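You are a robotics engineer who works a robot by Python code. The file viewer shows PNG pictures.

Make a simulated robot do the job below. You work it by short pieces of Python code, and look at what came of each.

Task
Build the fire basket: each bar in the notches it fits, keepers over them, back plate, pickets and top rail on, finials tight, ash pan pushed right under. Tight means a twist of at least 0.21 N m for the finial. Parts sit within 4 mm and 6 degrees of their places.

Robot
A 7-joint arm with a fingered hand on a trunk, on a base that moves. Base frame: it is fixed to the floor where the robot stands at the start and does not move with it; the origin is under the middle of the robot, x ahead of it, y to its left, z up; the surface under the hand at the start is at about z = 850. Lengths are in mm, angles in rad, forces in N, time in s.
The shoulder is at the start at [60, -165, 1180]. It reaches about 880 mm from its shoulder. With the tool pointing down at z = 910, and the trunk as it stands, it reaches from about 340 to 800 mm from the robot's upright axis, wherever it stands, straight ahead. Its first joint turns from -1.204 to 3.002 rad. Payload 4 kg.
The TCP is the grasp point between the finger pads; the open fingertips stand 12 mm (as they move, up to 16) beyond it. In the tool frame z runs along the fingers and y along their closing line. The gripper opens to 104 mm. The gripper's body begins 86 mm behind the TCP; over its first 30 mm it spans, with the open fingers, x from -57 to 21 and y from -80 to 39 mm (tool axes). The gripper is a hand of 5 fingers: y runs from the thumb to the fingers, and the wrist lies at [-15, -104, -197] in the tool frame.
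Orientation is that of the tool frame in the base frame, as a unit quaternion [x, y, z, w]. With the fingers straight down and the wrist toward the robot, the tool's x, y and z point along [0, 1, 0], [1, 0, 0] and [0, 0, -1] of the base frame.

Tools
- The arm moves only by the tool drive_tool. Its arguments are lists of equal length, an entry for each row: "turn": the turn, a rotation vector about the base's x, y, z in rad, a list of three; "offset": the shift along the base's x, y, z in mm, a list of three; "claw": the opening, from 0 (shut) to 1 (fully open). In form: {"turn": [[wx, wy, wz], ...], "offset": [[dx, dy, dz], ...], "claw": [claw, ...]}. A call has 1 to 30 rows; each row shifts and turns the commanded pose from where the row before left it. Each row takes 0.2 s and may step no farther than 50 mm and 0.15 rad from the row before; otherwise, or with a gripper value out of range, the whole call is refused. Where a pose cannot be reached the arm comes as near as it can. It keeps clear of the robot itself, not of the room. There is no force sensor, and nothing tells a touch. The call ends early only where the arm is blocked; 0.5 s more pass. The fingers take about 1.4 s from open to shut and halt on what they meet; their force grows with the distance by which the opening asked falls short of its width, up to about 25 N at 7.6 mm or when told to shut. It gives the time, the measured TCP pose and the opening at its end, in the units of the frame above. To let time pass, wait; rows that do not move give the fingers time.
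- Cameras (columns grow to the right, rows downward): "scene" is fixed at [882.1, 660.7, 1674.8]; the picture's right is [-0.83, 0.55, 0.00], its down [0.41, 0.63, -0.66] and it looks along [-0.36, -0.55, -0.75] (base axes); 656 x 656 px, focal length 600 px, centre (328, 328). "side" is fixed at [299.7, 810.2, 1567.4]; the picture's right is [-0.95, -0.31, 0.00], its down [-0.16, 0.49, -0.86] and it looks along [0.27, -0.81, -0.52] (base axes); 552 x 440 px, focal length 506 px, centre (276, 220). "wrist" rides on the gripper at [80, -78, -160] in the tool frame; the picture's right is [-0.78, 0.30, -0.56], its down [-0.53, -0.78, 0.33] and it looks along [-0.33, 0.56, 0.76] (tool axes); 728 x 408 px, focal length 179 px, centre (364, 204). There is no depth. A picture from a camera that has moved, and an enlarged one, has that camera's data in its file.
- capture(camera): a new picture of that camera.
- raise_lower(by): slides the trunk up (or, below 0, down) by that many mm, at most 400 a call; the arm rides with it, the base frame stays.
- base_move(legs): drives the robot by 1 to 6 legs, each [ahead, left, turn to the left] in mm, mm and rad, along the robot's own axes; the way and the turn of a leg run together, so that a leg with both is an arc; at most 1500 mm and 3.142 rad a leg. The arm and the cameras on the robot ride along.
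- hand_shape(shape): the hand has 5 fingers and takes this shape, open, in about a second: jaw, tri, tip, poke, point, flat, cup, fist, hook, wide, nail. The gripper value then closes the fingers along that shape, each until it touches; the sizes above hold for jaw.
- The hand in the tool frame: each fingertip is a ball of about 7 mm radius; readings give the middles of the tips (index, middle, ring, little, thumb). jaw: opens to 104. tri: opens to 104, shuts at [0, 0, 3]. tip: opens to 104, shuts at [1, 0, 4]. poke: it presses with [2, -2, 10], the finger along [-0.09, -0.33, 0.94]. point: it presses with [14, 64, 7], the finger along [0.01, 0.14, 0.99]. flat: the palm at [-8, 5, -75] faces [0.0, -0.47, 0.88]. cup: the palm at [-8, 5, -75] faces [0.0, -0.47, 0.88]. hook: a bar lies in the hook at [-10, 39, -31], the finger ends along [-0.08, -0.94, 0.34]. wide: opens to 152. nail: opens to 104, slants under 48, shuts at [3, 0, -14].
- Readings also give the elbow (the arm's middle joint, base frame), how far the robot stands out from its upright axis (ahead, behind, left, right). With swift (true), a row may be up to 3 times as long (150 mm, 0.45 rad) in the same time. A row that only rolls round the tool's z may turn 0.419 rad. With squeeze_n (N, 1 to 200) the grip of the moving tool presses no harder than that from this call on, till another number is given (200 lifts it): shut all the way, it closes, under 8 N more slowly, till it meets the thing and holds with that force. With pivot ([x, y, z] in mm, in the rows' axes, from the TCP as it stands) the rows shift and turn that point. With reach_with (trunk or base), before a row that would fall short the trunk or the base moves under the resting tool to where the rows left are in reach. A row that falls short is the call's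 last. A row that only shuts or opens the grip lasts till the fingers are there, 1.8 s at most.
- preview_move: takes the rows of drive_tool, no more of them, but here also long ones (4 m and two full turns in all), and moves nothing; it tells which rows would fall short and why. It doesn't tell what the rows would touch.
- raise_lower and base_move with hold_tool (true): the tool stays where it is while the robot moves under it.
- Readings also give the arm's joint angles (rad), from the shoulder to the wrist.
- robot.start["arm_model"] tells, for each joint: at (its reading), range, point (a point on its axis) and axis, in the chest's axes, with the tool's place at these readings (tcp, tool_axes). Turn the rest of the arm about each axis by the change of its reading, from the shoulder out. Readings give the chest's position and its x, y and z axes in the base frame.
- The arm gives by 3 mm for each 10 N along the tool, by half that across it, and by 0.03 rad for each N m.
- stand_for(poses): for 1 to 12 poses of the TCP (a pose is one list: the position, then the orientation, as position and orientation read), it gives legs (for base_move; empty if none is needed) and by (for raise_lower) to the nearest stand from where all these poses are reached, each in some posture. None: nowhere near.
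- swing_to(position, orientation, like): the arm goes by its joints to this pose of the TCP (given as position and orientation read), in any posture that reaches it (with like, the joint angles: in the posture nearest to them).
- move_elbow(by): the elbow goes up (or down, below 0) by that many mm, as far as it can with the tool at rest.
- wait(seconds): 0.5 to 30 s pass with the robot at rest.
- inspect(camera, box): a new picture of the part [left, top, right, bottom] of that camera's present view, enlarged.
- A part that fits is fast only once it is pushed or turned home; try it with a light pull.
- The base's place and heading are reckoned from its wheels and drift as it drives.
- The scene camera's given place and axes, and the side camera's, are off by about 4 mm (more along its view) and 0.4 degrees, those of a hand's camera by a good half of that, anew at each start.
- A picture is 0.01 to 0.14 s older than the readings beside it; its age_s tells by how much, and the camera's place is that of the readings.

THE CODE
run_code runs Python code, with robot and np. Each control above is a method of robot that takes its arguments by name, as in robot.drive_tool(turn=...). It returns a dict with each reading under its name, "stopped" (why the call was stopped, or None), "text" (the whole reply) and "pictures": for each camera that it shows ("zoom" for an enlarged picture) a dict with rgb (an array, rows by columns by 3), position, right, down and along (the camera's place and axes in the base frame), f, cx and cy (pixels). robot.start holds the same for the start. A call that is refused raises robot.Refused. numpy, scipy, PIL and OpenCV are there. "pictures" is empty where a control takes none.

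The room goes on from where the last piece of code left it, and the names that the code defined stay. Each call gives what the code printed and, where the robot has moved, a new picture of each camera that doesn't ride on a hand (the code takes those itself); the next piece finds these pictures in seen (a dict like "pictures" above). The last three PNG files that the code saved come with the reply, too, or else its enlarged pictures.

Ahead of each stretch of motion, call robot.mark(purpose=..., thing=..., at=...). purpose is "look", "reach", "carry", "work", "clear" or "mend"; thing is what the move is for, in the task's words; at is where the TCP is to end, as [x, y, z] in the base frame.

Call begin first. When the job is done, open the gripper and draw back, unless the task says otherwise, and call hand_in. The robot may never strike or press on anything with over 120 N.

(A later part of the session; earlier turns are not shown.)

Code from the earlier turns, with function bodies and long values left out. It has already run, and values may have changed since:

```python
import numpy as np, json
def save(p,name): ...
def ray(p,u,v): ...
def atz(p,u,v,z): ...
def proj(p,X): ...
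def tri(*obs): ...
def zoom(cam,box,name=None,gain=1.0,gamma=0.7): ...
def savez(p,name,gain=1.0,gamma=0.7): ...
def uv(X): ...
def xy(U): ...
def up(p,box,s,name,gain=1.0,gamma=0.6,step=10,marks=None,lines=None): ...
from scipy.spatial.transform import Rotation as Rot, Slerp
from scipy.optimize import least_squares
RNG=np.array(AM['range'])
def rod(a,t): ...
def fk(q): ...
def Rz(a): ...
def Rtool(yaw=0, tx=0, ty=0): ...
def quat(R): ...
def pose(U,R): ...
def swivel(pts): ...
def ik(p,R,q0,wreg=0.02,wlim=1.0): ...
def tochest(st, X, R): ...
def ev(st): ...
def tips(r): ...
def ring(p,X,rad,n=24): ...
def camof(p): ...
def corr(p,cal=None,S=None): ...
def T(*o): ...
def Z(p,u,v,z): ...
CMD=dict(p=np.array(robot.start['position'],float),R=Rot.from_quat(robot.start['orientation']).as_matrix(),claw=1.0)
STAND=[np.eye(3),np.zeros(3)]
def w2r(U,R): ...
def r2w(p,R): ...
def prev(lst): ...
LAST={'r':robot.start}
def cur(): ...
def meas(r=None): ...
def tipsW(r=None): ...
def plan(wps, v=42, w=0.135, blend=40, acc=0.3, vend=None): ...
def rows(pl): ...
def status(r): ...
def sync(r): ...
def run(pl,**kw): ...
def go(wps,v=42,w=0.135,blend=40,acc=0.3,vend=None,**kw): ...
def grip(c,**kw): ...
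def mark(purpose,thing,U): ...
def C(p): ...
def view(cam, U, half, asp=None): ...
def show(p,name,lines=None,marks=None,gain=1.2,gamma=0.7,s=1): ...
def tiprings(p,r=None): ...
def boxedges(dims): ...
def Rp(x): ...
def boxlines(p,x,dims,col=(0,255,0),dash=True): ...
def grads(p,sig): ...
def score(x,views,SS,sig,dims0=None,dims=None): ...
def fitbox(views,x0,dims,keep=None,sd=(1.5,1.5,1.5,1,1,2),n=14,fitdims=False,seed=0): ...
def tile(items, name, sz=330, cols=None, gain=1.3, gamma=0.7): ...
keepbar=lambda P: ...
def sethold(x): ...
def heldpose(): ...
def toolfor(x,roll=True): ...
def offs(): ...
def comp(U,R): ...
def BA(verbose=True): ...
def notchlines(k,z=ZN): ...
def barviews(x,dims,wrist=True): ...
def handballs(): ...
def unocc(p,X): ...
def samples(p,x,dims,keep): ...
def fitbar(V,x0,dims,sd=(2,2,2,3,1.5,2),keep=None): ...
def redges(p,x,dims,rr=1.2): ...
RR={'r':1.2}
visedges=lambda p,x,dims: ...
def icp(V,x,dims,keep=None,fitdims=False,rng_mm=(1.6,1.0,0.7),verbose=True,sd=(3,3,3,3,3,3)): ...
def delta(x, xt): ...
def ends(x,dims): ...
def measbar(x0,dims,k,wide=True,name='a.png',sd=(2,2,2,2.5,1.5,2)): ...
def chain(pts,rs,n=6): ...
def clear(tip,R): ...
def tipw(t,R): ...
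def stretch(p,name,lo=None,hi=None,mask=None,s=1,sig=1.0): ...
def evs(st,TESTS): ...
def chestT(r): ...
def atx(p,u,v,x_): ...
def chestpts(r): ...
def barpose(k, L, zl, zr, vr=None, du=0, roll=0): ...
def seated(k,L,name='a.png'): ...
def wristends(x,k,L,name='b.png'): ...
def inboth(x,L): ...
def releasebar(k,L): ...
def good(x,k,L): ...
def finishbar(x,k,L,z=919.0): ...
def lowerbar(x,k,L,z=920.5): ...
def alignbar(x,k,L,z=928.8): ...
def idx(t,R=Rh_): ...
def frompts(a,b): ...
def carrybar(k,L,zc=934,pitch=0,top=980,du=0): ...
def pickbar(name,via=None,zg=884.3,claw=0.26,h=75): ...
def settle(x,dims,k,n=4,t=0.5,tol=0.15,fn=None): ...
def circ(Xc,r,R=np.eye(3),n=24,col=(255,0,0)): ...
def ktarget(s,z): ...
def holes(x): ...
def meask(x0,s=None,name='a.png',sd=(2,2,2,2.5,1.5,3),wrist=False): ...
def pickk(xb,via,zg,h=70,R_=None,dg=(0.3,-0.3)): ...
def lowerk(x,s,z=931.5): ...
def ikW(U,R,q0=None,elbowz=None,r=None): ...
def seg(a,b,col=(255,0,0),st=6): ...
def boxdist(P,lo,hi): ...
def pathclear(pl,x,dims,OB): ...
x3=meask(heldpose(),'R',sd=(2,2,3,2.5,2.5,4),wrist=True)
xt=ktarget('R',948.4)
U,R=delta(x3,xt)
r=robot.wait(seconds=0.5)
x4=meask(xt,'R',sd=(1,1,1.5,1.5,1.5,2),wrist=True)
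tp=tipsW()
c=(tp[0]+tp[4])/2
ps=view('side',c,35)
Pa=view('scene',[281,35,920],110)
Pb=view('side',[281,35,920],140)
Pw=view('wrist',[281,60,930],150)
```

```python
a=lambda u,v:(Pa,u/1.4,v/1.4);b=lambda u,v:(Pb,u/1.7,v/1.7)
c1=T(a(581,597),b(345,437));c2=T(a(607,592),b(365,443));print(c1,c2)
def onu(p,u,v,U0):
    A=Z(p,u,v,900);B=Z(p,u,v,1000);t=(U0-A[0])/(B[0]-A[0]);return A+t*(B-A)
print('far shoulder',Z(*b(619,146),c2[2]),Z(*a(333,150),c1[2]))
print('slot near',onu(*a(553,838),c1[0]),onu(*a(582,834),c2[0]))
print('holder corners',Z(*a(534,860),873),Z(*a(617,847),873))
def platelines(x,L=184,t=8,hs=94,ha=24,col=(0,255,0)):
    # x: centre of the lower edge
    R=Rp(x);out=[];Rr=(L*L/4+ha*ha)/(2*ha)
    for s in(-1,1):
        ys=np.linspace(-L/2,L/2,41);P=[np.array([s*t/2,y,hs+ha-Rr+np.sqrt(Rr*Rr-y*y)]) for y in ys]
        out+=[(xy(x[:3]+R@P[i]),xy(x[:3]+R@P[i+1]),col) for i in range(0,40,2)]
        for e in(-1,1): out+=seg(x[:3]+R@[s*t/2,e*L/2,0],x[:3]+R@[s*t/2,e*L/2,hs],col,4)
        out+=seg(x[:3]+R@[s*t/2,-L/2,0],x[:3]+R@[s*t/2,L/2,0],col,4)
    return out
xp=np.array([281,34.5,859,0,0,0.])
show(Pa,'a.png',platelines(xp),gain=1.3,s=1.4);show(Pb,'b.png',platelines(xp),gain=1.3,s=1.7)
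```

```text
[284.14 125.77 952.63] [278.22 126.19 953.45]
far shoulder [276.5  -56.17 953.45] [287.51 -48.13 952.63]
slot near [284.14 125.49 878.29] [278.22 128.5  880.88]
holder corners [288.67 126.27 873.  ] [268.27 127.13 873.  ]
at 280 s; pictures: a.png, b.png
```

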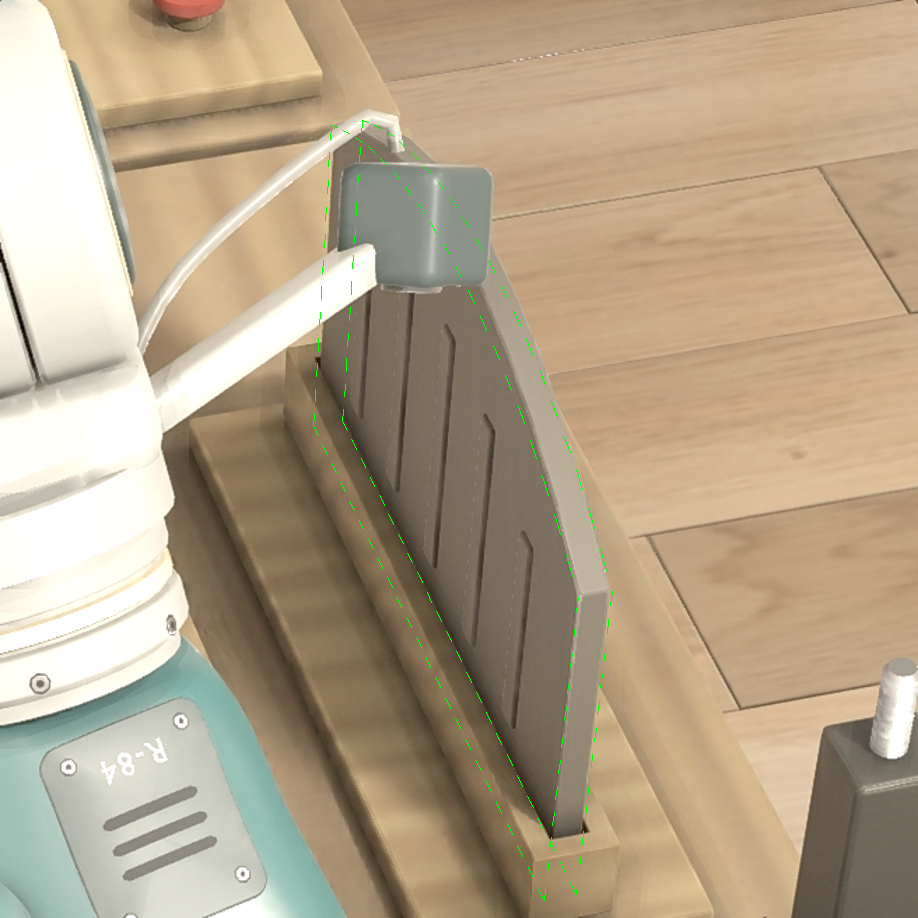

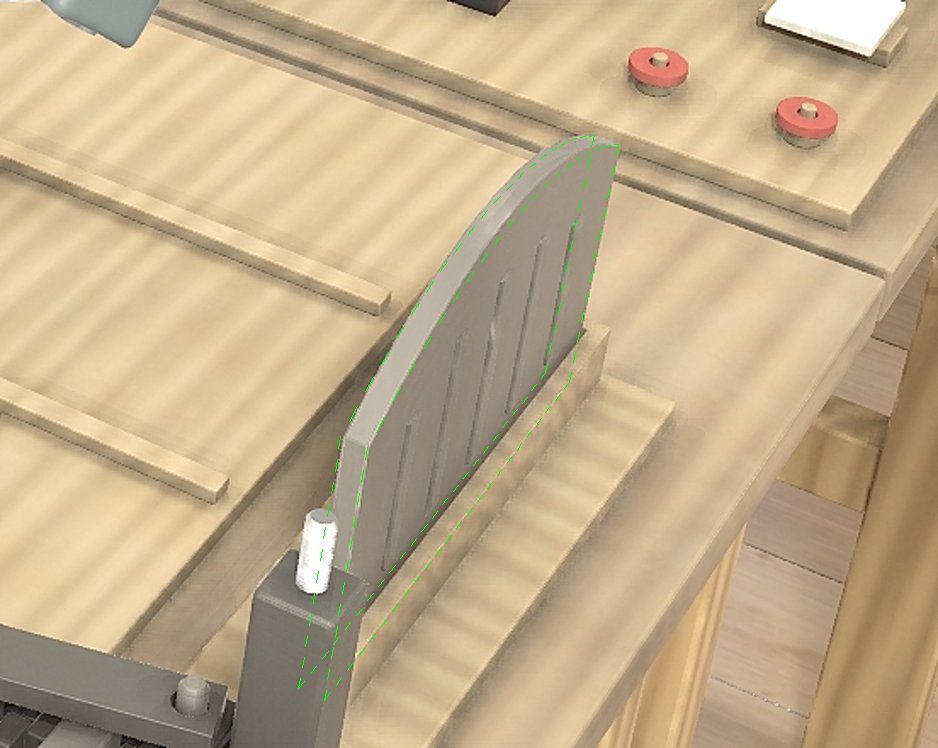

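```python
print(RNG)
print(LAST['r'].keys());print(LAST['r']['text'])
def track(poses,dz=0,q0=None,n=6,pr=True):
    r=LAST['r'];Rc,pc=chestT(r);pc=pc+[0,0,dz];q=np.array(r['joint angles']) if q0 is None else q0;Up,Rp_=poses[0];out=[]
    for U,R in poses:
        U=np.array(U,float);rv=Rot.from_matrix(R@Rp_.T).as_rotvec();worst=0
        for f in np.linspace(0,1,n+1)[1:]:
            p,Rr=w2r(np.array(Up)+(U-Up)*f,Rot.from_rotvec(rv*f).as_matrix()@Rp_);p=Rc.T@(p-pc);Rr=Rc.T@Rr;qq=q.copy()
            def g(q):
                P,Rq,pts=fk(q);return np.r_[P-p,Rot.from_matrix(Rq@Rr.T).as_rotvec()*300,(q-qq)*0.5]
            s=least_squares(g,np.clip(q,RNG[:,0]+.031,RNG[:,1]-.031),bounds=(RNG[:,0]+.03,RNG[:,1]-.03));q=s.x;worst=max(worst,np.linalg.norm(s.fun[:6]))
        pts=fk(q)[2];out.append((q.copy(),worst))
        if pr: print(U,'q',q.round(2),'err %.1f'%worst,'elbow',uv(STAND[0]@(Rc@pts[3]+pc)+STAND[1]).round(0))
        Up,Rp_=U,R
    return out
for ty in (0,-20,-30):
    R_=Rtool(0,0,ty);print('ty',ty)
    track([cur(),([380,200,1000],Rtool(70,0,ty/2)),([281,35,1000],R_),([281,35,955],R_),([281,35,985],R_),([420,100,1000],R_),([557,250,1090],R_),([557,380,1090],R_),([557,380,1012],R_)],dz=0)
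```

```text
[[-1.15  2.97]
 [-0.4   2.57]
 [-2.57  2.57]
 [ 0.03  2.51]
 [-2.86  2.86]
 [-2.01  2.01]
 [-3.    3.  ]]
dict_keys(['stopped', 'text', 'clock', 'position', 'orientation', 'finger_gap', 'shape', 'fingertips', 'joint angles', 'elbow', "joints allow a turn about the tool's z of", 'trunk travel left (down, up)', 'robot x, y, heading', 'stands out', 'chest position', 'chest axes', 'pictures'])
clock: 279.9
position: [470.2, 117.1, 922.3]
orientation: [0.038, 0.998, -0.051, -0.018]
finger_gap: 15.4
shape: nail
fingertips: [[3.4, 15.1, -15.0], [-9.0, -1.4, -59.2], [-24.5, -2.9, -66.5], [-36.6, -5.5, -69.7], [2.8, -14.2, -16.4]]
joint angles: [0.726, 0.648, -1.243, 1.698, 1.126, -0.935, -0.393]
elbow: [348.7, -248.8, 1182.3]
joints allow a turn about the tool's z of: [2.443, -2.793]
trunk travel left (down, up): [-886.0, 24.0]
robot x, y, heading: [30.1, 48.3, 0.199]
stands out: [516.0, 240.0, 240.0, 433.0]
chest position: [35.9, 44.7, 1391.2]
chest axes: [[0.9803, 0.1975, -0.0026], [-0.1975, 0.9803, 0.0022], [0.003, -0.0017, 1.0]]
ty 0
[407.22 260.03 922.66] q [ 0.72  0.65 -1.24  1.7   1.13 -0.93 -0.39] err 0.0 elbow [ 413. -131. 1184.]
[ 380.  200. 1000.] q [ 0.44  0.88 -1.01  2.24  0.53 -1.06  0.5 ] err 0.0 elbow [ 370. -223. 1187.]
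[ 281.   35. 1000.] q [-0.01  0.82 -1.26  2.48 -0.45 -1.9   1.76] err 38.4 elbow [ 273. -262. 1145.]
[281.  35. 955.] q [-0.01  0.92 -1.29  2.48 -0.41 -1.79  1.85] err 32.0 elbow [ 283. -282. 1169.]
[281.  35. 985.] q [-0.01  0.86 -1.27  2.48 -0.43 -1.86  1.8 ] err 25.5 elbow [ 277. -270. 1154.]
[ 420.  100. 1000.] q [ 0.42  0.9  -1.11  2.35  0.11 -1.75  1.69] err 20.6 elbow [ 366. -231. 1189.]
[ 557.  250. 1090.] q [ 0.87  0.52 -0.99  1.83  0.35 -1.81  1.39] err 0.0 elbow [ 436.  -74. 1203.]
[ 557.  380. 1090.] q [ 1.02  0.17 -1.07  1.4   0.29 -1.74  1.39] err 0.0 elbow [ 425.   53. 1221.]
[ 557.  380. 1012.] q [ 0.92  0.15 -1.12  1.29  0.22 -1.59  1.44] err 0.0 elbow [ 408.   48. 1193.]
ty -20
[407.22 260.03 922.66] q [ 0.72  0.65 -1.24  1.7   1.13 -0.93 -0.39] err 0.0 elbow [ 413. -131. 1184.]
[ 380.  200. 1000.] q [ 0.42  0.81 -1.05  2.29  0.3  -1.21  0.5 ] err 0.0 elbow [ 363. -209. 1169.]
[ 281.   35. 1000.] q [-0.4   0.35 -0.76  2.48 -0.84 -1.98  0.89] err 1.6 elbow [ 104. -205. 1087.]
[281.  35. 955.] q [-0.44  0.38 -0.74  2.36 -0.79 -1.85  1.01] err 0.0 elbow [ 100. -219. 1094.]
[281.  35. 985.] q [-0.42  0.36 -0.75  2.45 -0.82 -1.93  0.93] err 0.0 elbow [ 102. -211. 1090.]
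[ 420.  100. 1000.] q [-0.01  0.24 -0.53  2.2  -0.56 -1.95  0.71] err 0.0 elbow [ 199. -114. 1058.]
[ 557.  250. 1090.] q [ 0.58 -0.06 -0.43  1.62 -0.56 -1.95  0.55] err 0.0 elbow [ 311.   67. 1117.]
[ 557.  380. 1090.] q [ 0.83 -0.31 -0.46  1.07 -0.59 -1.81  0.76] err 0.0 elbow [ 312.  161. 1187.]
[ 557.  380. 1012.] q [ 0.76 -0.3  -0.48  0.93 -0.6  -1.65  0.88] err 0.0 elbow [ 301.  153. 1170.]
ty -30
[407.22 260.03 922.66] q [ 0.72  0.65 -1.24  1.7   1.13 -0.93 -0.39] err 0.0 elbow [ 413. -131. 1184.]
[ 380.  200. 1000.] q [ 0.41  0.78 -1.08  2.3   0.18 -1.28  0.49] err 0.0 elbow [ 359. -201. 1160.]
[ 281.   35. 1000.] q [-0.42  0.18 -0.73  2.39 -1.04 -1.98  0.66] err 0.0 elbow [  67. -163. 1078.]
[281.  35. 955.] q [-0.46  0.2  -0.69  2.27 -0.98 -1.87  0.79] err 0.0 elbow [  64. -175. 1083.]
[281.  35. 985.] q [-0.44  0.19 -0.71  2.35 -1.02 -1.94  0.7 ] err 0.0 elbow [  66. -168. 1080.]
[ 420.  100. 1000.] q [-0.02  0.08 -0.5   2.1  -0.82 -1.94  0.5 ] err 0.0 elbow [ 169.  -69. 1051.]
[ 557.  250. 1090.] q [ 0.6  -0.16 -0.41  1.49 -0.77 -1.94  0.42] err 0.0 elbow [ 297.   95. 1124.]
[ 557.  380. 1090.] q [ 0.91 -0.37 -0.45  0.85 -0.69 -1.82  0.72] err 0.0 elbow [ 311.  184. 1213.]
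[ 557.  380. 1012.] q [ 0.88 -0.37 -0.48  0.66 -0.66 -1.67  0.88] err 0.0 elbow [ 305.  181. 1205.]
at 280 s; pictures: none, as the robot has not moved
```

```python
def margins(o): 
    Q=np.array([q for q,e in o]);return np.minimum(Q-RNG[:,0],RNG[:,1]-Q).min(0).round(2),round(max(e for q,e in o),1)
for dz in (0,22):
  for ty in (-10,-15,-20):
    for tx in (0,-5):
        R_=Rtool(0,tx,ty)
        o=track([cur(),([380,200,1000],Rtool(70,0,ty/2)),([290,90,995],Rtool(15,tx,ty)),([281,35,955],R_),([281,35,982],R_),([420,100,1000],R_),([540,200,1085],R_),([557,380,1085],R_),([557,380,1012],R_)],dz=dz,pr=False,n=4)
        print(dz,ty,tx,margins(o))
R_=Rtool(0,0,-18)
prev([([400,240,975],Rtool(95,5,0)),([380,200,1000],Rtool(70,0,-9)),([290,90,995],Rtool(15,0,-18)),([281,35,955],R_),([281,35,982],R_),([420,100,1000],R_),([540,200,1085],R_),([557,380,1085],R_),([557,380,1012],R_)])
```

```text
0 -10 0 (array([0.95, 0.23, 1.33, 0.03, 1.73, 0.03, 1.48]), np.float64(8.8))
0 -10 -5 (array([0.93, 0.32, 1.33, 0.03, 1.73, 0.03, 1.5 ]), np.float64(1.9))
0 -15 0 (array([0.83, 0.14, 1.33, 0.03, 1.73, 0.03, 1.7 ]), np.float64(0.0))
0 -15 -5 (array([0.84, 0.2 , 1.33, 0.06, 1.73, 0.03, 1.61]), np.float64(0.0))
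0 -20 0 (array([0.78, 0.08, 1.33, 0.07, 1.73, 0.03, 1.89]), np.float64(0.0))
0 -20 -5 (array([0.79, 0.13, 1.33, 0.1 , 1.73, 0.03, 1.79]), np.float64(0.0))
22 -10 0 (array([0.86, 0.33, 1.31, 0.06, 1.74, 0.05, 1.54]), np.float64(0.0))
22 -10 -5 (array([0.83, 0.32, 1.31, 0.09, 1.74, 0.08, 1.53]), np.float64(0.0))
22 -15 0 (array([0.91, 0.22, 1.31, 0.1 , 1.74, 0.03, 1.61]), np.float64(0.0))
22 -15 -5 (array([0.88, 0.26, 1.31, 0.12, 1.74, 0.03, 1.6 ]), np.float64(0.0))
22 -20 0 (array([0.83, 0.13, 1.31, 0.14, 1.74, 0.03, 1.75]), np.float64(0.0))
22 -20 -5 (array([0.84, 0.17, 1.31, 0.16, 1.74, 0.03, 1.67]), np.float64(0.0))
every row is in reach
fingertips at the last pose, as now bent (base frame): [[668.0, 186.0, 1024.0], [652.0, 193.0, 1070.0], [646.0, 182.0, 1081.0], [642.0, 172.0, 1089.0], [640.0, 195.0, 1025.0]]
at 280 s; pictures: scene, side
```

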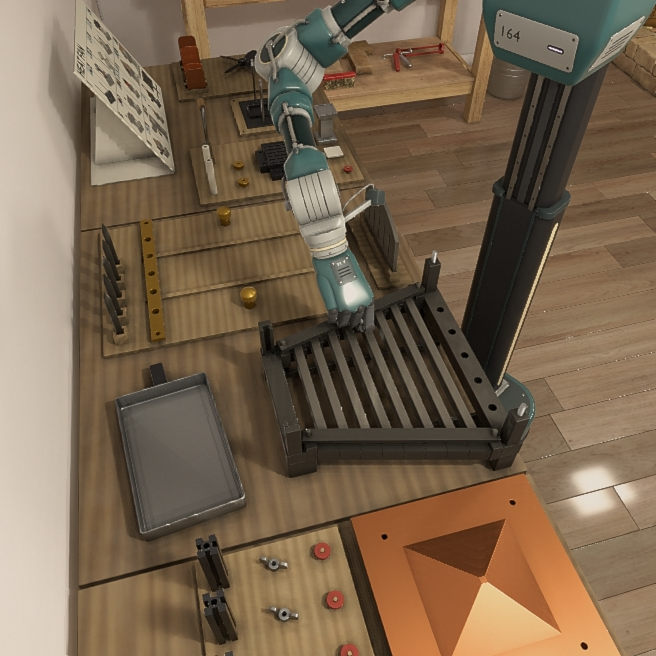

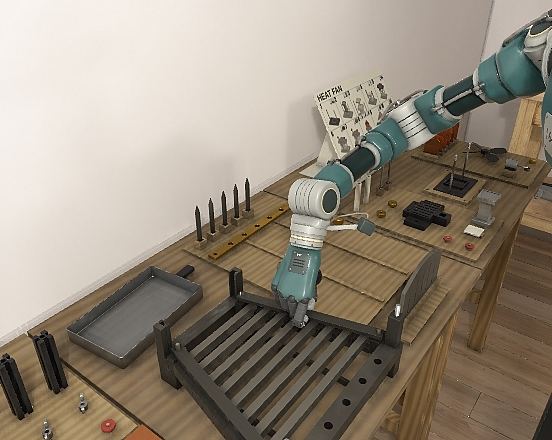

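```python
R_=Rtool(0,0,-12)
seq=[([380,200,1000],Rtool(70,0,-6)),([290,100,985],Rtool(15,0,-12)),([281,35,955],R_),([281,35,982],R_),([420,100,1000],R_),([540,200,1085],R_),([557,380,1085],R_),([557,380,1012],R_),([600,330,1070],R_),
 ([797,147,1000],Rtool(18)),([797,147,955],Rtool(18)),([797,147,990],Rtool(18)),([500,220,1040],Rtool(18)),([253,484,1040],Rtool(30)),([253,484,990],Rtool(30))]
U,R=cur();U=U+[0,0,22]
for ez in (0,60,120):
    q0,e,el=ikW(U-[0,0,22],R,elbowz=1182+ez);print('elbow',el,q0)
    o=track([(U,R)]+seq,dz=22,q0=q0,n=4);print(margins(o))
```

```text
elbow [ 410.22 -130.79 1180.58] [ 0.71  0.65 -1.22  1.7   1.12 -0.94 -0.4 ]
[407.22 260.03 944.66] q [ 0.71  0.65 -1.22  1.7   1.12 -0.94 -0.4 ] err 0.0 elbow [ 410. -131. 1203.]
[ 380.  200. 1000.] q [ 0.35  0.81 -1.    2.22  0.35 -1.11  0.47] err 0.0 elbow [ 351. -216. 1186.]
[290. 100. 985.] q [-0.1   0.56 -1.04  2.38 -0.52 -1.86  1.16] err 0.0 elbow [ 216. -214. 1116.]
[281.  35. 955.] q [-0.28  0.65 -0.95  2.36 -0.55 -1.85  1.42] err 0.0 elbow [ 191. -259. 1139.]
[281.  35. 982.] q [-0.26  0.64 -0.95  2.44 -0.56 -1.92  1.37] err 0.0 elbow [ 193. -256. 1138.]
[ 420.  100. 1000.] q [ 0.09  0.54 -0.72  2.22 -0.23 -1.9   1.15] err 0.0 elbow [ 269. -181. 1117.]
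[ 540.  200. 1085.] q [ 0.54  0.31 -0.63  1.87 -0.12 -1.98  0.91] err 0.0 elbow [ 355.  -50. 1139.]
[ 557.  380. 1085.] q [ 0.85 -0.1  -0.74  1.18 -0.2  -1.8   1.02] err 0.0 elbow [ 356.  111. 1201.]
[ 557.  380. 1012.] q [ 0.78 -0.11 -0.77  1.05 -0.22 -1.64  1.1 ] err 0.0 elbow [ 341.  107. 1184.]
[ 600.  330. 1070.] q [ 0.81  0.03 -0.7   1.25 -0.15 -1.74  0.97] err 0.0 elbow [ 373.   70. 1189.]
[ 797.  147. 1000.] q [ 0.8   0.43 -0.43  0.89  0.43 -0.96  0.3 ] err 0.0 elbow [ 424.  -59. 1208.]
[797. 147. 955.] q [ 0.8   0.39 -0.44  0.74  0.42 -0.83  0.27] err 0.0 elbow [ 421.  -44. 1205.]
[797. 147. 990.] q [ 0.8   0.43 -0.44  0.86  0.42 -0.93  0.29] err 0.0 elbow [ 423.  -56. 1207.]
[ 500.  220. 1040.] q [ 0.3   0.38 -0.57  2.01  0.02 -1.61  0.82] err 0.0 elbow [ 307. -105. 1113.]
[ 253.  484. 1040.] q [ 0.43 -0.33 -1.08  1.5  -0.35 -1.68  1.04] err 0.0 elbow [ 210.  120. 1129.]
[253. 484. 990.] q [ 0.39 -0.3  -1.11  1.41 -0.36 -1.56  1.1 ] err 0.0 elbow [ 206.  107. 1121.]
(array([0.88, 0.07, 1.35, 0.07, 1.74, 0.03, 1.58]), np.float64(0.0))
elbow [ 452.02 -117.26 1240.44] [ 1.    0.69 -1.62  1.7   1.24 -0.72 -0.27]
[407.22 260.03 944.66] q [ 1.    0.69 -1.62  1.7   1.24 -0.72 -0.27] err 0.0 elbow [ 452. -117. 1262.]
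[ 380.  200. 1000.] q [ 0.66  0.9  -1.36  2.22  0.33 -1.03  0.72] err 0.0 elbow [ 402. -208. 1236.]
[290. 100. 985.] q [ 0.21  0.66 -1.36  2.38 -0.32 -1.98  1.45] err 0.0 elbow [ 303. -196. 1140.]
[281.  35. 955.] q [ 0.04  0.76 -1.29  2.36 -0.37 -1.97  1.69] err 0.0 elbow [ 275. -244. 1154.]
[281.  35. 982.] q [-0.15  0.7  -1.07  2.44 -0.49 -1.98  1.48] err 0.0 elbow [ 227. -253. 1143.]
[ 420.  100. 1000.] q [ 0.17  0.61 -0.83  2.22 -0.15 -1.92  1.26] err 0.0 elbow [ 297. -187. 1132.]
[ 540.  200. 1085.] q [ 0.54  0.31 -0.63  1.87 -0.12 -1.98  0.91] err 0.0 elbow [ 355.  -50. 1139.]
[ 557.  380. 1085.] q [ 0.85 -0.1  -0.74  1.18 -0.19 -1.8   1.02] err 0.0 elbow [ 356.  111. 1201.]
[ 557.  380. 1012.] q [ 0.78 -0.11 -0.77  1.05 -0.22 -1.64  1.1 ] err 0.0 elbow [ 341.  107. 1184.]
[ 600.  330. 1070.] q [ 0.81  0.03 -0.7   1.25 -0.15 -1.74  0.97] err 0.0 elbow [ 373.   70. 1189.]
[ 797.  147. 1000.] q [ 0.8   0.43 -0.43  0.89  0.43 -0.96  0.3 ] err 0.0 elbow [ 424.  -59. 1208.]
[797. 147. 955.] q [ 0.8   0.39 -0.44  0.74  0.42 -0.83  0.27] err 0.0 elbow [ 421.  -44. 1205.]
[797. 147. 990.] q [ 0.8   0.43 -0.44  0.86  0.42 -0.93  0.29] err 0.0 elbow [ 423.  -56. 1207.]
[ 500.  220. 1040.] q [ 0.3   0.38 -0.57  2.01  0.02 -1.61  0.82] err 0.0 elbow [ 307. -105. 1113.]
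[ 253.  484. 1040.] q [ 0.43 -0.33 -1.08  1.5  -0.35 -1.68  1.04] err 0.0 elbow [ 210.  120. 1129.]
[253. 484. 990.] q [ 0.39 -0.3  -1.11  1.41 -0.36 -1.56  1.1 ] err 0.0 elbow [ 206.  107. 1121.]
(array([1.  , 0.07, 0.95, 0.07, 1.62, 0.03, 1.31]), np.float64(0.0))
elbow [ 479.23  -85.8  1300.36] [ 1.28  0.63 -2.    1.7   1.34 -0.48 -0.15]
[407.22 260.03 944.66] q [ 1.28  0.63 -2.    1.7   1.34 -0.48 -0.15] err 0.0 elbow [ 479.  -86. 1322.]
[ 380.  200. 1000.] q [ 0.91  0.91 -1.64  2.22  0.3  -0.98  0.9 ] err 0.0 elbow [ 432. -194. 1273.]
[290. 100. 985.] q [ 0.21  0.66 -1.36  2.38 -0.32 -1.98  1.45] err 0.0 elbow [ 303. -196. 1140.]
[281.  35. 955.] q [ 0.04  0.76 -1.29  2.36 -0.37 -1.97  1.69] err 0.0 elbow [ 275. -244. 1154.]
[281.  35. 982.] q [-0.15  0.7  -1.07  2.44 -0.49 -1.98  1.48] err 0.0 elbow [ 227. -253. 1143.]
[ 420.  100. 1000.] q [ 0.17  0.61 -0.83  2.22 -0.15 -1.92  1.26] err 0.0 elbow [ 297. -187. 1132.]
[ 540.  200. 1085.] q [ 0.54  0.31 -0.63  1.87 -0.12 -1.98  0.91] err 0.0 elbow [ 355.  -50. 1139.]
[ 557.  380. 1085.] q [ 0.85 -0.1  -0.74  1.18 -0.19 -1.8   1.02] err 0.0 elbow [ 356.  111. 1201.]
[ 557.  380. 1012.] q [ 0.78 -0.11 -0.77  1.05 -0.22 -1.64  1.1 ] err 0.0 elbow [ 341.  107. 1184.]
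[ 600.  330. 1070.] q [ 0.81  0.03 -0.7   1.25 -0.15 -1.74  0.97] err 0.0 elbow [ 373.   70. 1189.]
[ 797.  147. 1000.] q [ 0.8   0.43 -0.43  0.89  0.43 -0.96  0.3 ] err 0.0 elbow [ 424.  -59. 1208.]
[797. 147. 955.] q [ 0.8   0.39 -0.44  0.74  0.42 -0.83  0.27] err 0.0 elbow [ 421.  -44. 1205.]
[797. 147. 990.] q [ 0.8   0.43 -0.44  0.86  0.42 -0.93  0.29] err 0.0 elbow [ 423.  -56. 1207.]
[ 500.  220. 1040.] q [ 0.3   0.38 -0.57  2.01  0.02 -1.61  0.82] err 0.0 elbow [ 307. -105. 1113.]
[ 253.  484. 1040.] q [ 0.43 -0.33 -1.08  1.5  -0.35 -1.68  1.04] err 0.0 elbow [ 210.  120. 1129.]
[253. 484. 990.] q [ 0.39 -0.3  -1.11  1.41 -0.36 -1.56  1.1 ] err 0.0 elbow [ 206.  107. 1121.]
(array([1.  , 0.07, 0.56, 0.07, 1.52, 0.03, 1.31]), np.float64(0.0))
at 280 s; pictures: none, as the robot has not moved
```

```python
U,R=cur()
r=go([(U+[0,-0.5,-2],None,None)],v=4,acc=1,vend=1)
mark('clear','keeper',U+[0,0,60])
r=grip(0.29)
z0=r['chest position'][2]
r=robot.raise_lower(by=22);LAST['r']=r;print(r['text']);CMD['p']=CMD['p']+[0,0,22];status(r)
x6=meask(ktarget('R',928),'R',sd=(1,1,3,1.5,2,2))
```

```text
t 280.5 meas [407.95 259.46 918.6 ] meas-cmd [ 0.73 -0.07 -2.06] rot(mrad) [-5. -5.  5.] gap 15.4 q [ 0.72  0.65 -1.24  1.7   1.12 -0.93 -0.39] stopped: None
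t 282.0 meas [408.39 259.4  918.2 ] meas-cmd [ 1.18 -0.13 -2.46] rot(mrad) [-5. -5.  5.] gap 29.9 q [ 0.72  0.65 -1.24  1.7   1.12 -0.93 -0.39] stopped: None
clock: 282.9
position: [470.2, 117.7, 941.0]
orientation: [0.038, 0.998, -0.051, -0.018]
finger_gap: 29.9
shape: nail
fingertips: [[1.8, 22.2, -13.9], [-9.1, -4.6, -47.1], [-25.0, -6.2, -55.1], [-35.8, -9.5, -62.1], [3.3, -23.5, -15.1]]
joint angles: [0.728, 0.649, -1.251, 1.695, 1.126, -0.927, -0.391]
elbow: [348.4, -253.5, 1205.9]
trunk travel left (down, up): [-908.0, 2.0]
robot x, y, heading: [30.1, 48.3, 0.199]
stands out: [515.0, 240.0, 240.0, 433.0]
chest position: [36.1, 43.9, 1413.8]
chest axes: [[0.9803, 0.1975, -0.0022], [-0.1975, 0.9803, 0.0022], [0.0026, -0.0017, 1.0]]
t 282.9 meas [408.33 261.17 941.  ] meas-cmd [ 1.11  1.64 -1.66] rot(mrad) [-5. -5.  5.] gap 29.9 q [ 0.73  0.65 -1.25  1.7   1.13 -0.93 -0.39] stopped: None
fit [405.08 261.41 928.35 105.14  -0.02   0.8 ] score 95.0 of 124 others [(94.5, 0.2), (94.5, 0.3), (94.5, 0.2), (94.5, 0.3), (94.5, 0.3)]
icp [405.11 261.33 928.19 105.17  -0.02   0.35]  n 109 med 0.26 out 1
front hole - pin [ -0.01  -0.49 -17.37] rear hole - pin [ -0.21   0.75 -17.43]
at 283 s; pictures: scene, side, a.png
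```

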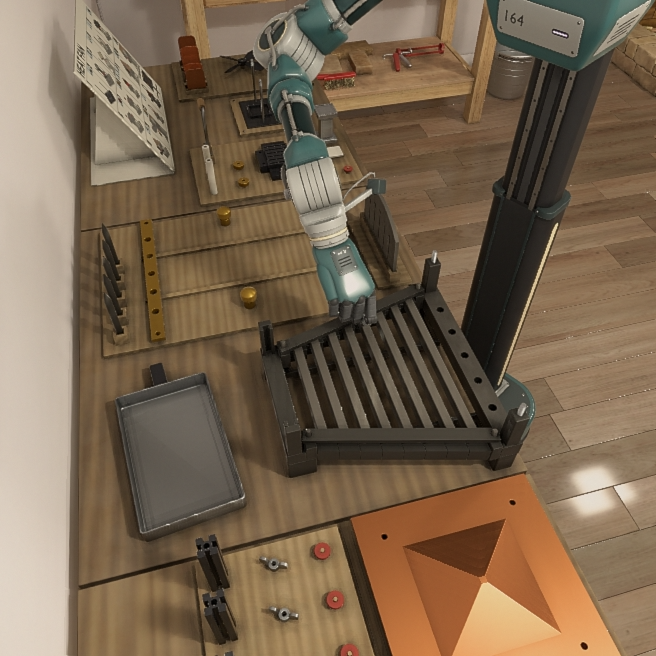

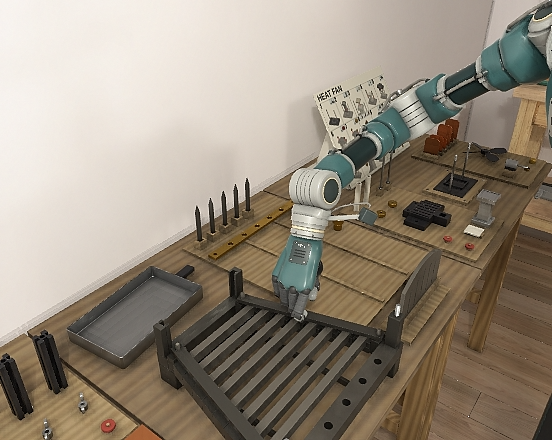

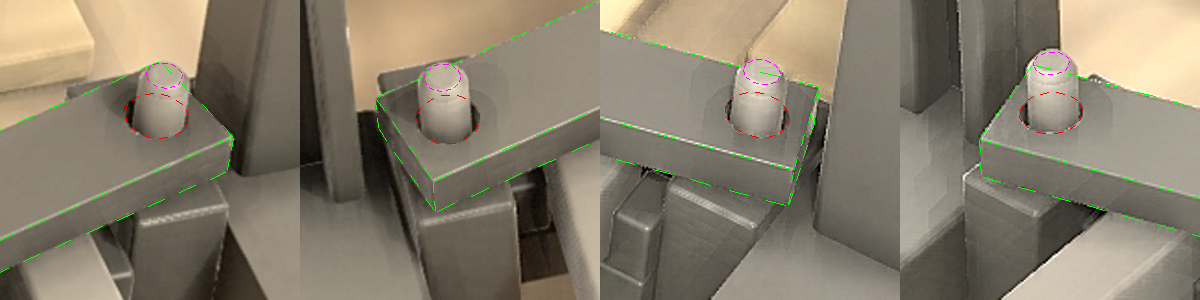

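```python
Rpl=Rtool(0,0,-12)
g=np.array([280,34.2,961.])
mark('reach','back plate',g)
r=go([([400,240,985],Rtool(92,4,-2),None)],vend=1)
r=robot.hand_shape(shape='tri');LAST['r']=r;CMD['claw']=1.0
wps=[([365,180,1002],Rtool(55,0,-7),0.7,50),([288,95,990],Rtool(6,0,-12),0.42,45),(g,Rpl,0.36)]
pl=plan(wps,vend=0.4)
o=track([cur()]+[(U,R) for U,R,c in pl],n=1,pr=False);print(margins(o),len(pl))
r=run(pl)
tp=tipsW();print(tp[[0,1,4]])
pw=view('wrist',[281,35,950],60);show(pw,'b.png',tiprings(pw)+platelines(np.array([281,34.8,858,0,0,0.]),183,7,95),gain=1.3)
ps=view('side',[281,35,950],50);show(ps,'c.png',tiprings(ps),gain=1.3,s=1.5)
```

```text
t 284.5 meas [400.71 241.42 983.5 ] meas-cmd [ 0.71  1.42 -1.5 ] rot(mrad) [-4. -0.  0.] gap 29.9 q [ 0.66  0.76 -1.18  1.95  0.85 -0.96 -0.01] stopped: None
(array([0.96, 0.97, 1.38, 0.13, 2.01, 0.04, 1.51]), np.float64(0.0)) 19
t 291.0 meas [280.3   34.78 958.3 ] meas-cmd [ 0.3   0.58 -2.7 ] rot(mrad) [-0.  0.  3.] gap 37.9 q [-0.37  0.58 -0.85  2.37 -0.61 -1.8   1.32] stopped: None
[[305.68  41.6  952.56]
 [306.82  25.5  955.67]
 [253.9   33.86 955.73]]
at 291 s; pictures: scene, side, b.png, c.png
```

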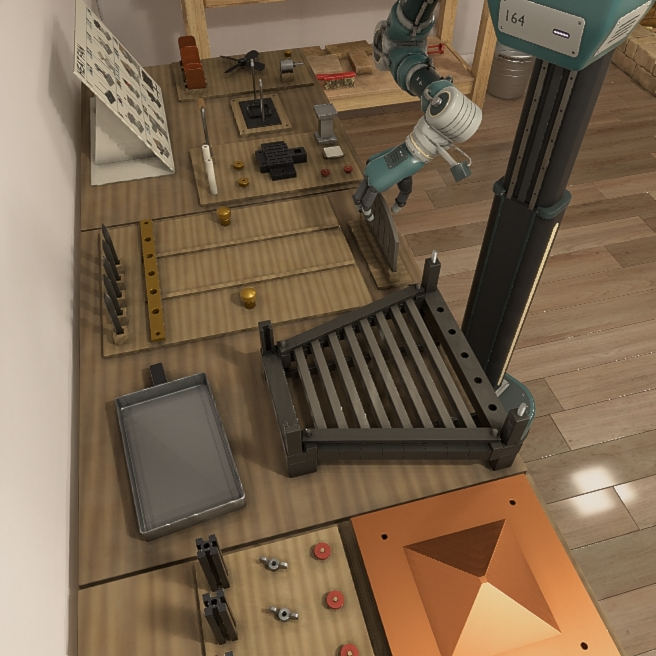

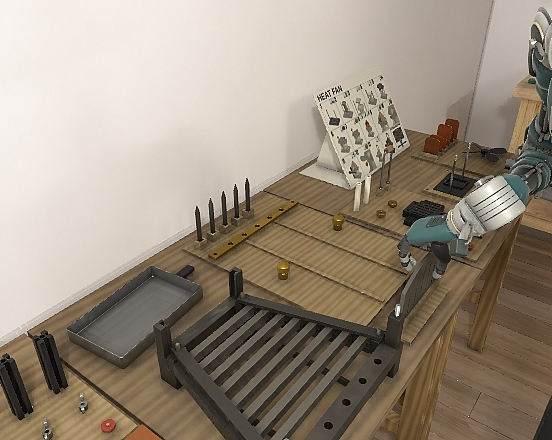

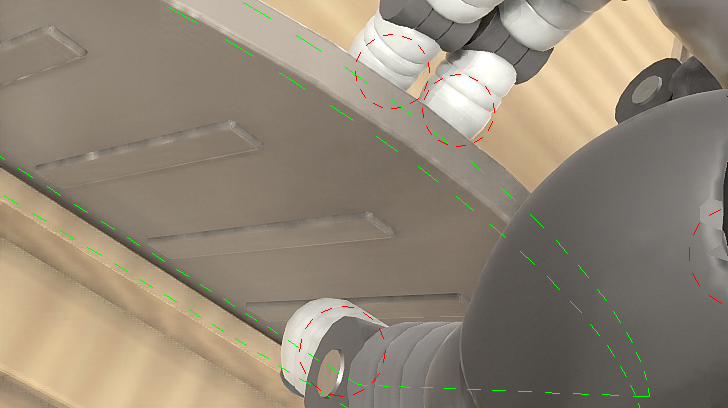

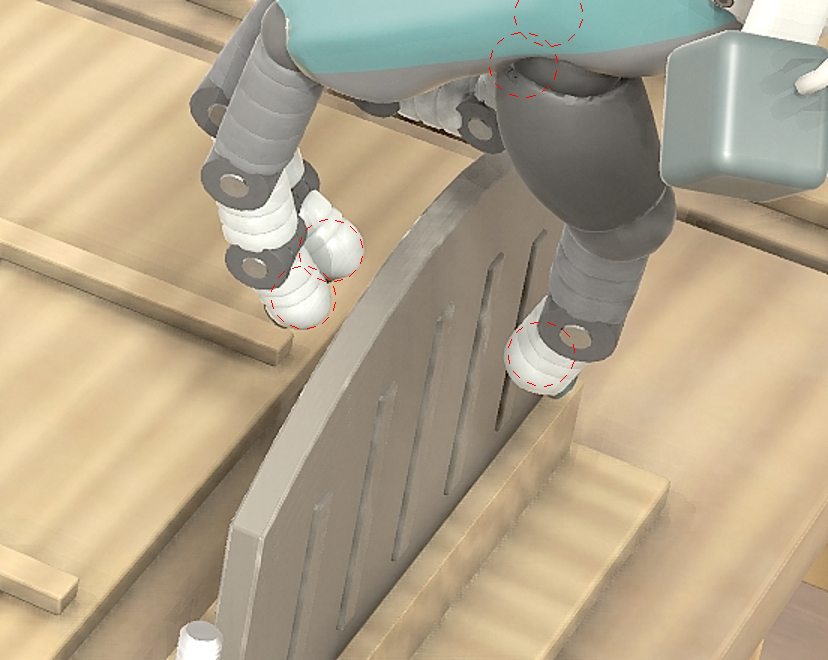

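```python
print('rib tops',onu(ps,447/1.5,306/1.5,276.8),onu(pw,372,212,276.8),onu(pw,232,122,276.8),onu(ps,387/1.5,385/1.5,276.8))
U,R=cur()
r=go([(U+[0.6,0.6,3],None,0.12)],v=1.0,acc=1,vend=1)
r=grip(0.005,squeeze_n=200)
r=robot.wait(seconds=0.8);LAST['r']=r;status(r);print(r['fingertips']);print(tipsW()[[0,1,4]])
xp=np.array([281,34.8,858,0,0,0.]);sethold(xp)
ps=view('side',[281,35,930],110);show(ps,'c.png',tiprings(ps)+platelines(xp,183,7,95),gain=1.3,s=1.5)
pc=view('scene',[281,35,930],110);show(pc,'a.png',tiprings(pc)+platelines(xp,183,7,95),gain=1.3,s=1.3)
```

```text
rib tops [276.8   31.75 957.29] [276.8   38.73 957.14] [276.8   68.74 952.63] [276.8   63.59 954.91]
t 293.2 meas [282.45  36.55 963.9 ] meas-cmd [ 1.85  1.75 -0.1 ] rot(mrad) [1. 2. 2.] gap 12.9 q [-0.36  0.58 -0.84  2.38 -0.6  -1.81  1.31] stopped: None
t 294.5 meas [282.76  36.87 963.8 ] meas-cmd [ 2.16  2.07 -0.2 ] rot(mrad) [-0.  1.  4.] gap 1.6 q [-0.36  0.58 -0.84  2.38 -0.6  -1.81  1.31] stopped: None
t 295.3 meas [282.51  37.   963.7 ] meas-cmd [ 1.91  2.2  -0.3 ] rot(mrad) [-0.  1.  5.] gap 2.5 q [-0.36  0.58 -0.84  2.38 -0.6  -1.81  1.31] stopped: None
[[2.0, 7.2, 2.6], [-9.4, 7.5, 3.9], [-25.0, -5.5, -64.2], [-35.8, -6.5, -70.3], [-0.7, -9.3, 3.0]]
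[[289.7   38.45 960.74]
 [290.06  27.03 961.84]
 [273.21  35.64 960.92]]
in hand [ 19.85  -1.44 103.84]
at 295 s; pictures: scene, side, c.png, a.png
```

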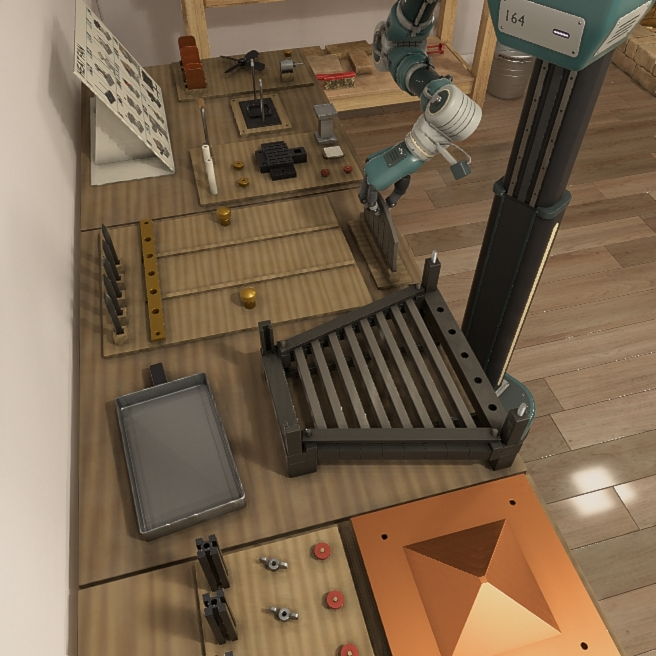

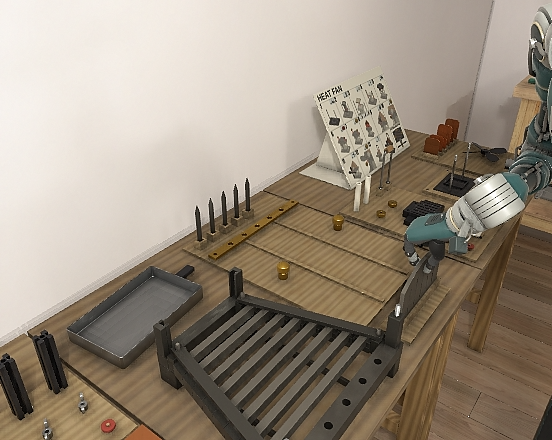

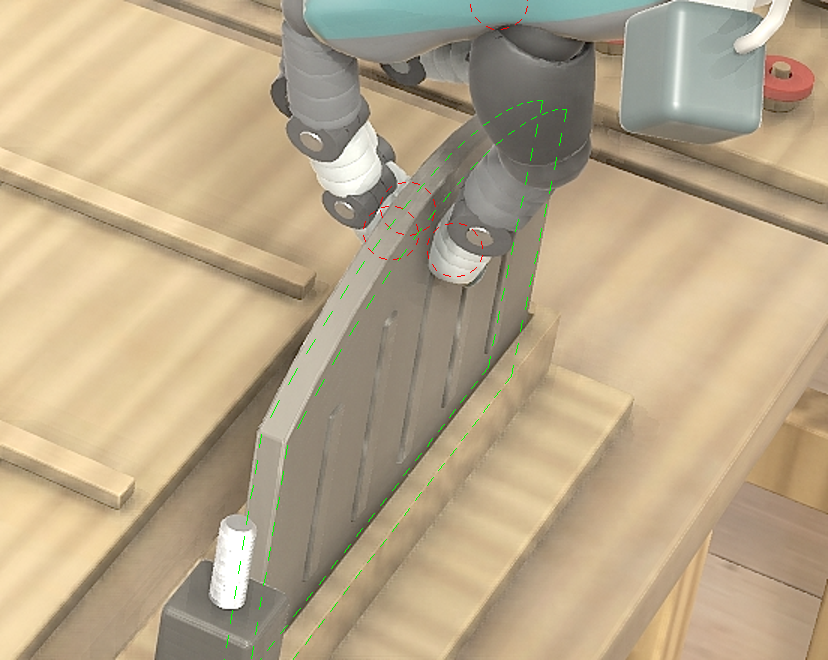

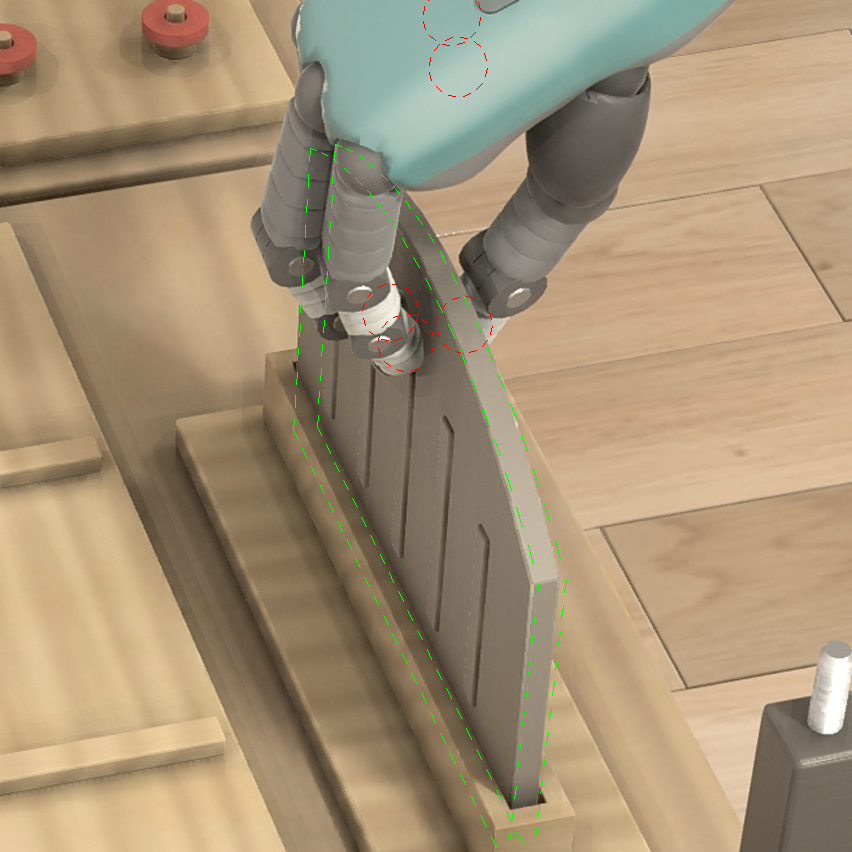

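```python
mark('carry','back plate',[557.5,380.3,1022])
U,R=cur()
r=go([(U+[-0.8,0,8],None,None,3),(U+[-0.8,0,27],None,None)],v=10,acc=0.4,vend=1)
print(r['fingertips'])
xh=heldpose();print(xh)
ps=view('side',[281,35,930],110);show(ps,'c.png',platelines(xh,183,7,95),gain=1.3,s=1.5)
pc=view('scene',[281,35,930],110);show(pc,'a.png',platelines(xh,183,7,95),gain=1.3,s=1.3)
```

```text
t 296.7 meas [281.05  36.3  991.2 ] meas-cmd [1.25 1.5  0.2 ] rot(mrad) [1. 5. 2.] gap 0.5 q [-0.46  0.47 -0.74  2.46 -0.69 -1.8   1.13] stopped: None
[[8.9, 7.4, 3.9], [-9.0, 7.6, 4.0], [-24.9, -3.7, -65.8], [-37.3, -6.2, -69.7], [-0.6, -8.6, 3.3]]
[279.11  34.19 885.51  -0.19   0.04   0.23]
at 297 s; pictures: scene, side, c.png, a.png
```

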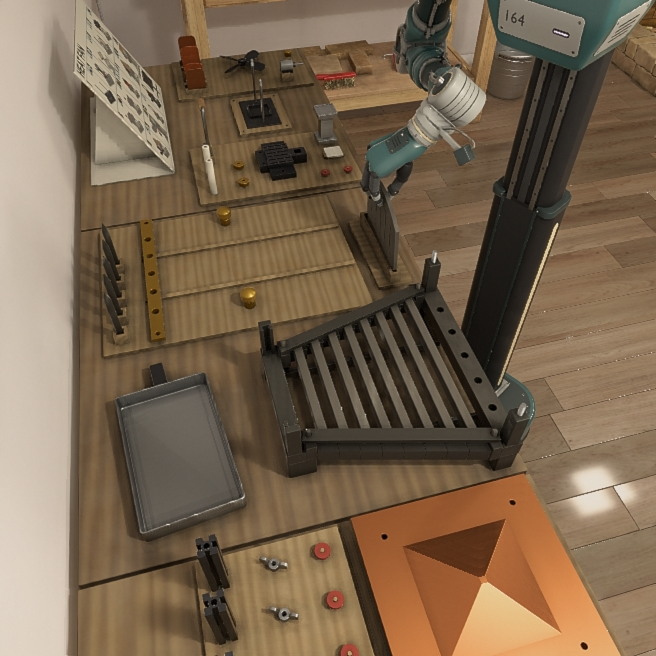

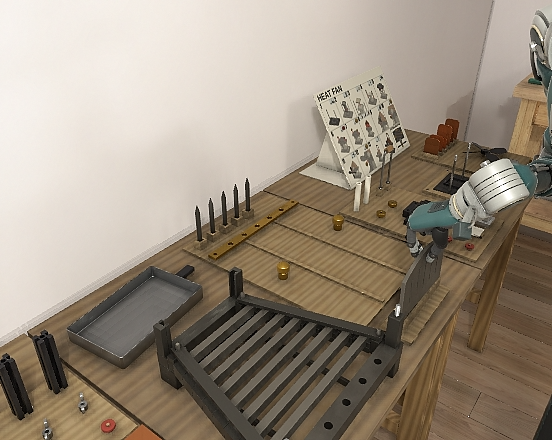

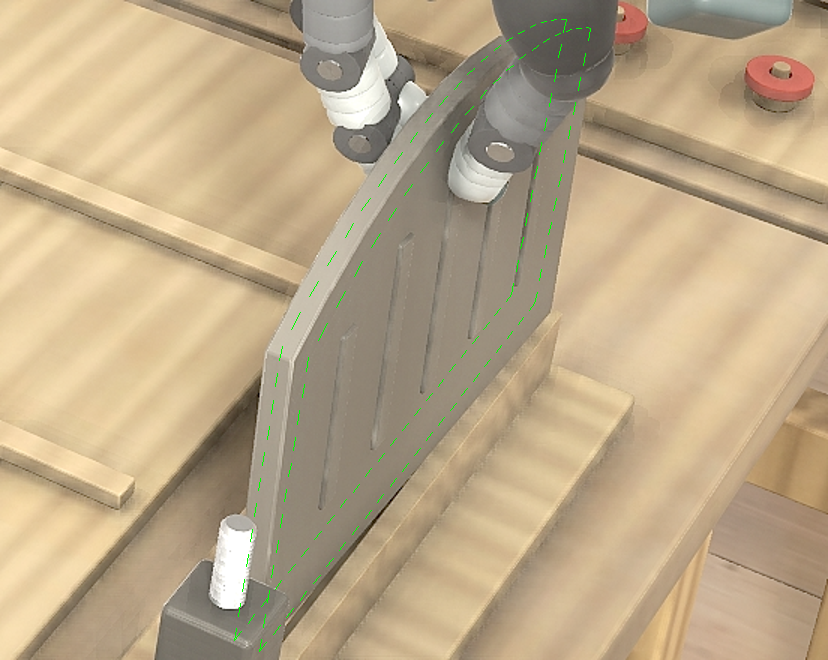

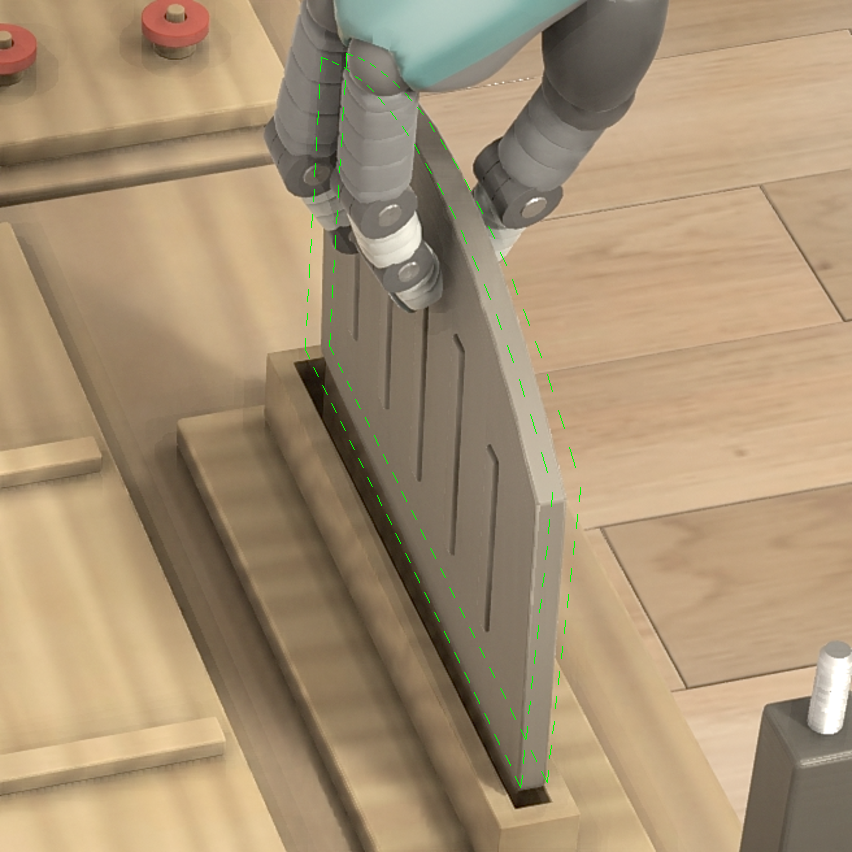

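```python
dp=np.array([7,183,95.])
keepP=lambda P:P[:,2]<46
def pviews(x,half=70):
    R=Rp(x);e=[x[:3]+R@[0,s*80,-10] for s in(1,-1)]
    return [view('scene',e[0],half),view('scene',e[1],half),view('side',e[0],half*1.25),view('side',e[1],half*1.25)],e+e
def measp(x0,sd=(2,2,2,2,1.5,2),fitdims=False,name='a.png',extra=[]):
    RR['r']=0.5
    V,E=pviews(x0);x=fitbox(V,x0,dp,keepP,sd=sd,n=15);x=icp(V,x,dp,keepP,fitdims=fitdims)
    R=Rp(x);B=[x[:3]+R@[0,s*dp[1]/2,-dp[2]/2] for s in(1,-1)];print('lower corners',B[0],B[1])
    tile([(p,e-[0,0,8],62,boxlines(p,x,dp)+extra) for p,e in zip(V,E)],name,sz=480,cols=2,gain=1.5);return x
xq=np.r_[xh[:3]+[1,0,46],-1.5,0,1.5]
xq=measp(xq,fitdims=True)
SLu=557.5
L=[]
for vv,s in((286.5,1),(474,-1)):
    for z in (978.5,):
        L+=seg([552.5,vv,z],[562.5,vv,z],st=2)+seg([552.5,vv,z],[552.5,vv+s*10,z],st=2)+seg([562.5,vv,z],[562.5,vv+s*10,z],st=2)
    L+=seg([552.5,vv+s*10,978.5],[552.5,vv+s*10,916],(0,0,255),4)+seg([562.5,vv+s*10,978.5],[562.5,vv+s*10,916],(0,0,255),4)
SV=[view(c,[557.5,vv,955],45) for c in('scene','side') for vv in(286.5,474)]
tile([(p,[557.5,vv,952],38,L) for p,vv in zip(SV,(286.5,474)*2)],'b.png',sz=480,cols=2,gain=1.8)
```

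```text
fit [278.65  34.17 930.78  -1.8   -0.55   2.33] score 66.6 of 92 others [(66.1, 0.4), (66.1, 0.3), (66.0, 0.7), (66.0, 0.7), (66.0, 0.8)]
icp [278.66  34.74 930.7   -1.92  -0.43   2.  ] [  7.95 182.31  92.7 ] n 102 med 0.19 out 2
lower corners [280.05 125.89 882.54] [273.93 -57.   883.91]
at 297 s; pictures: a.png, b.png
```

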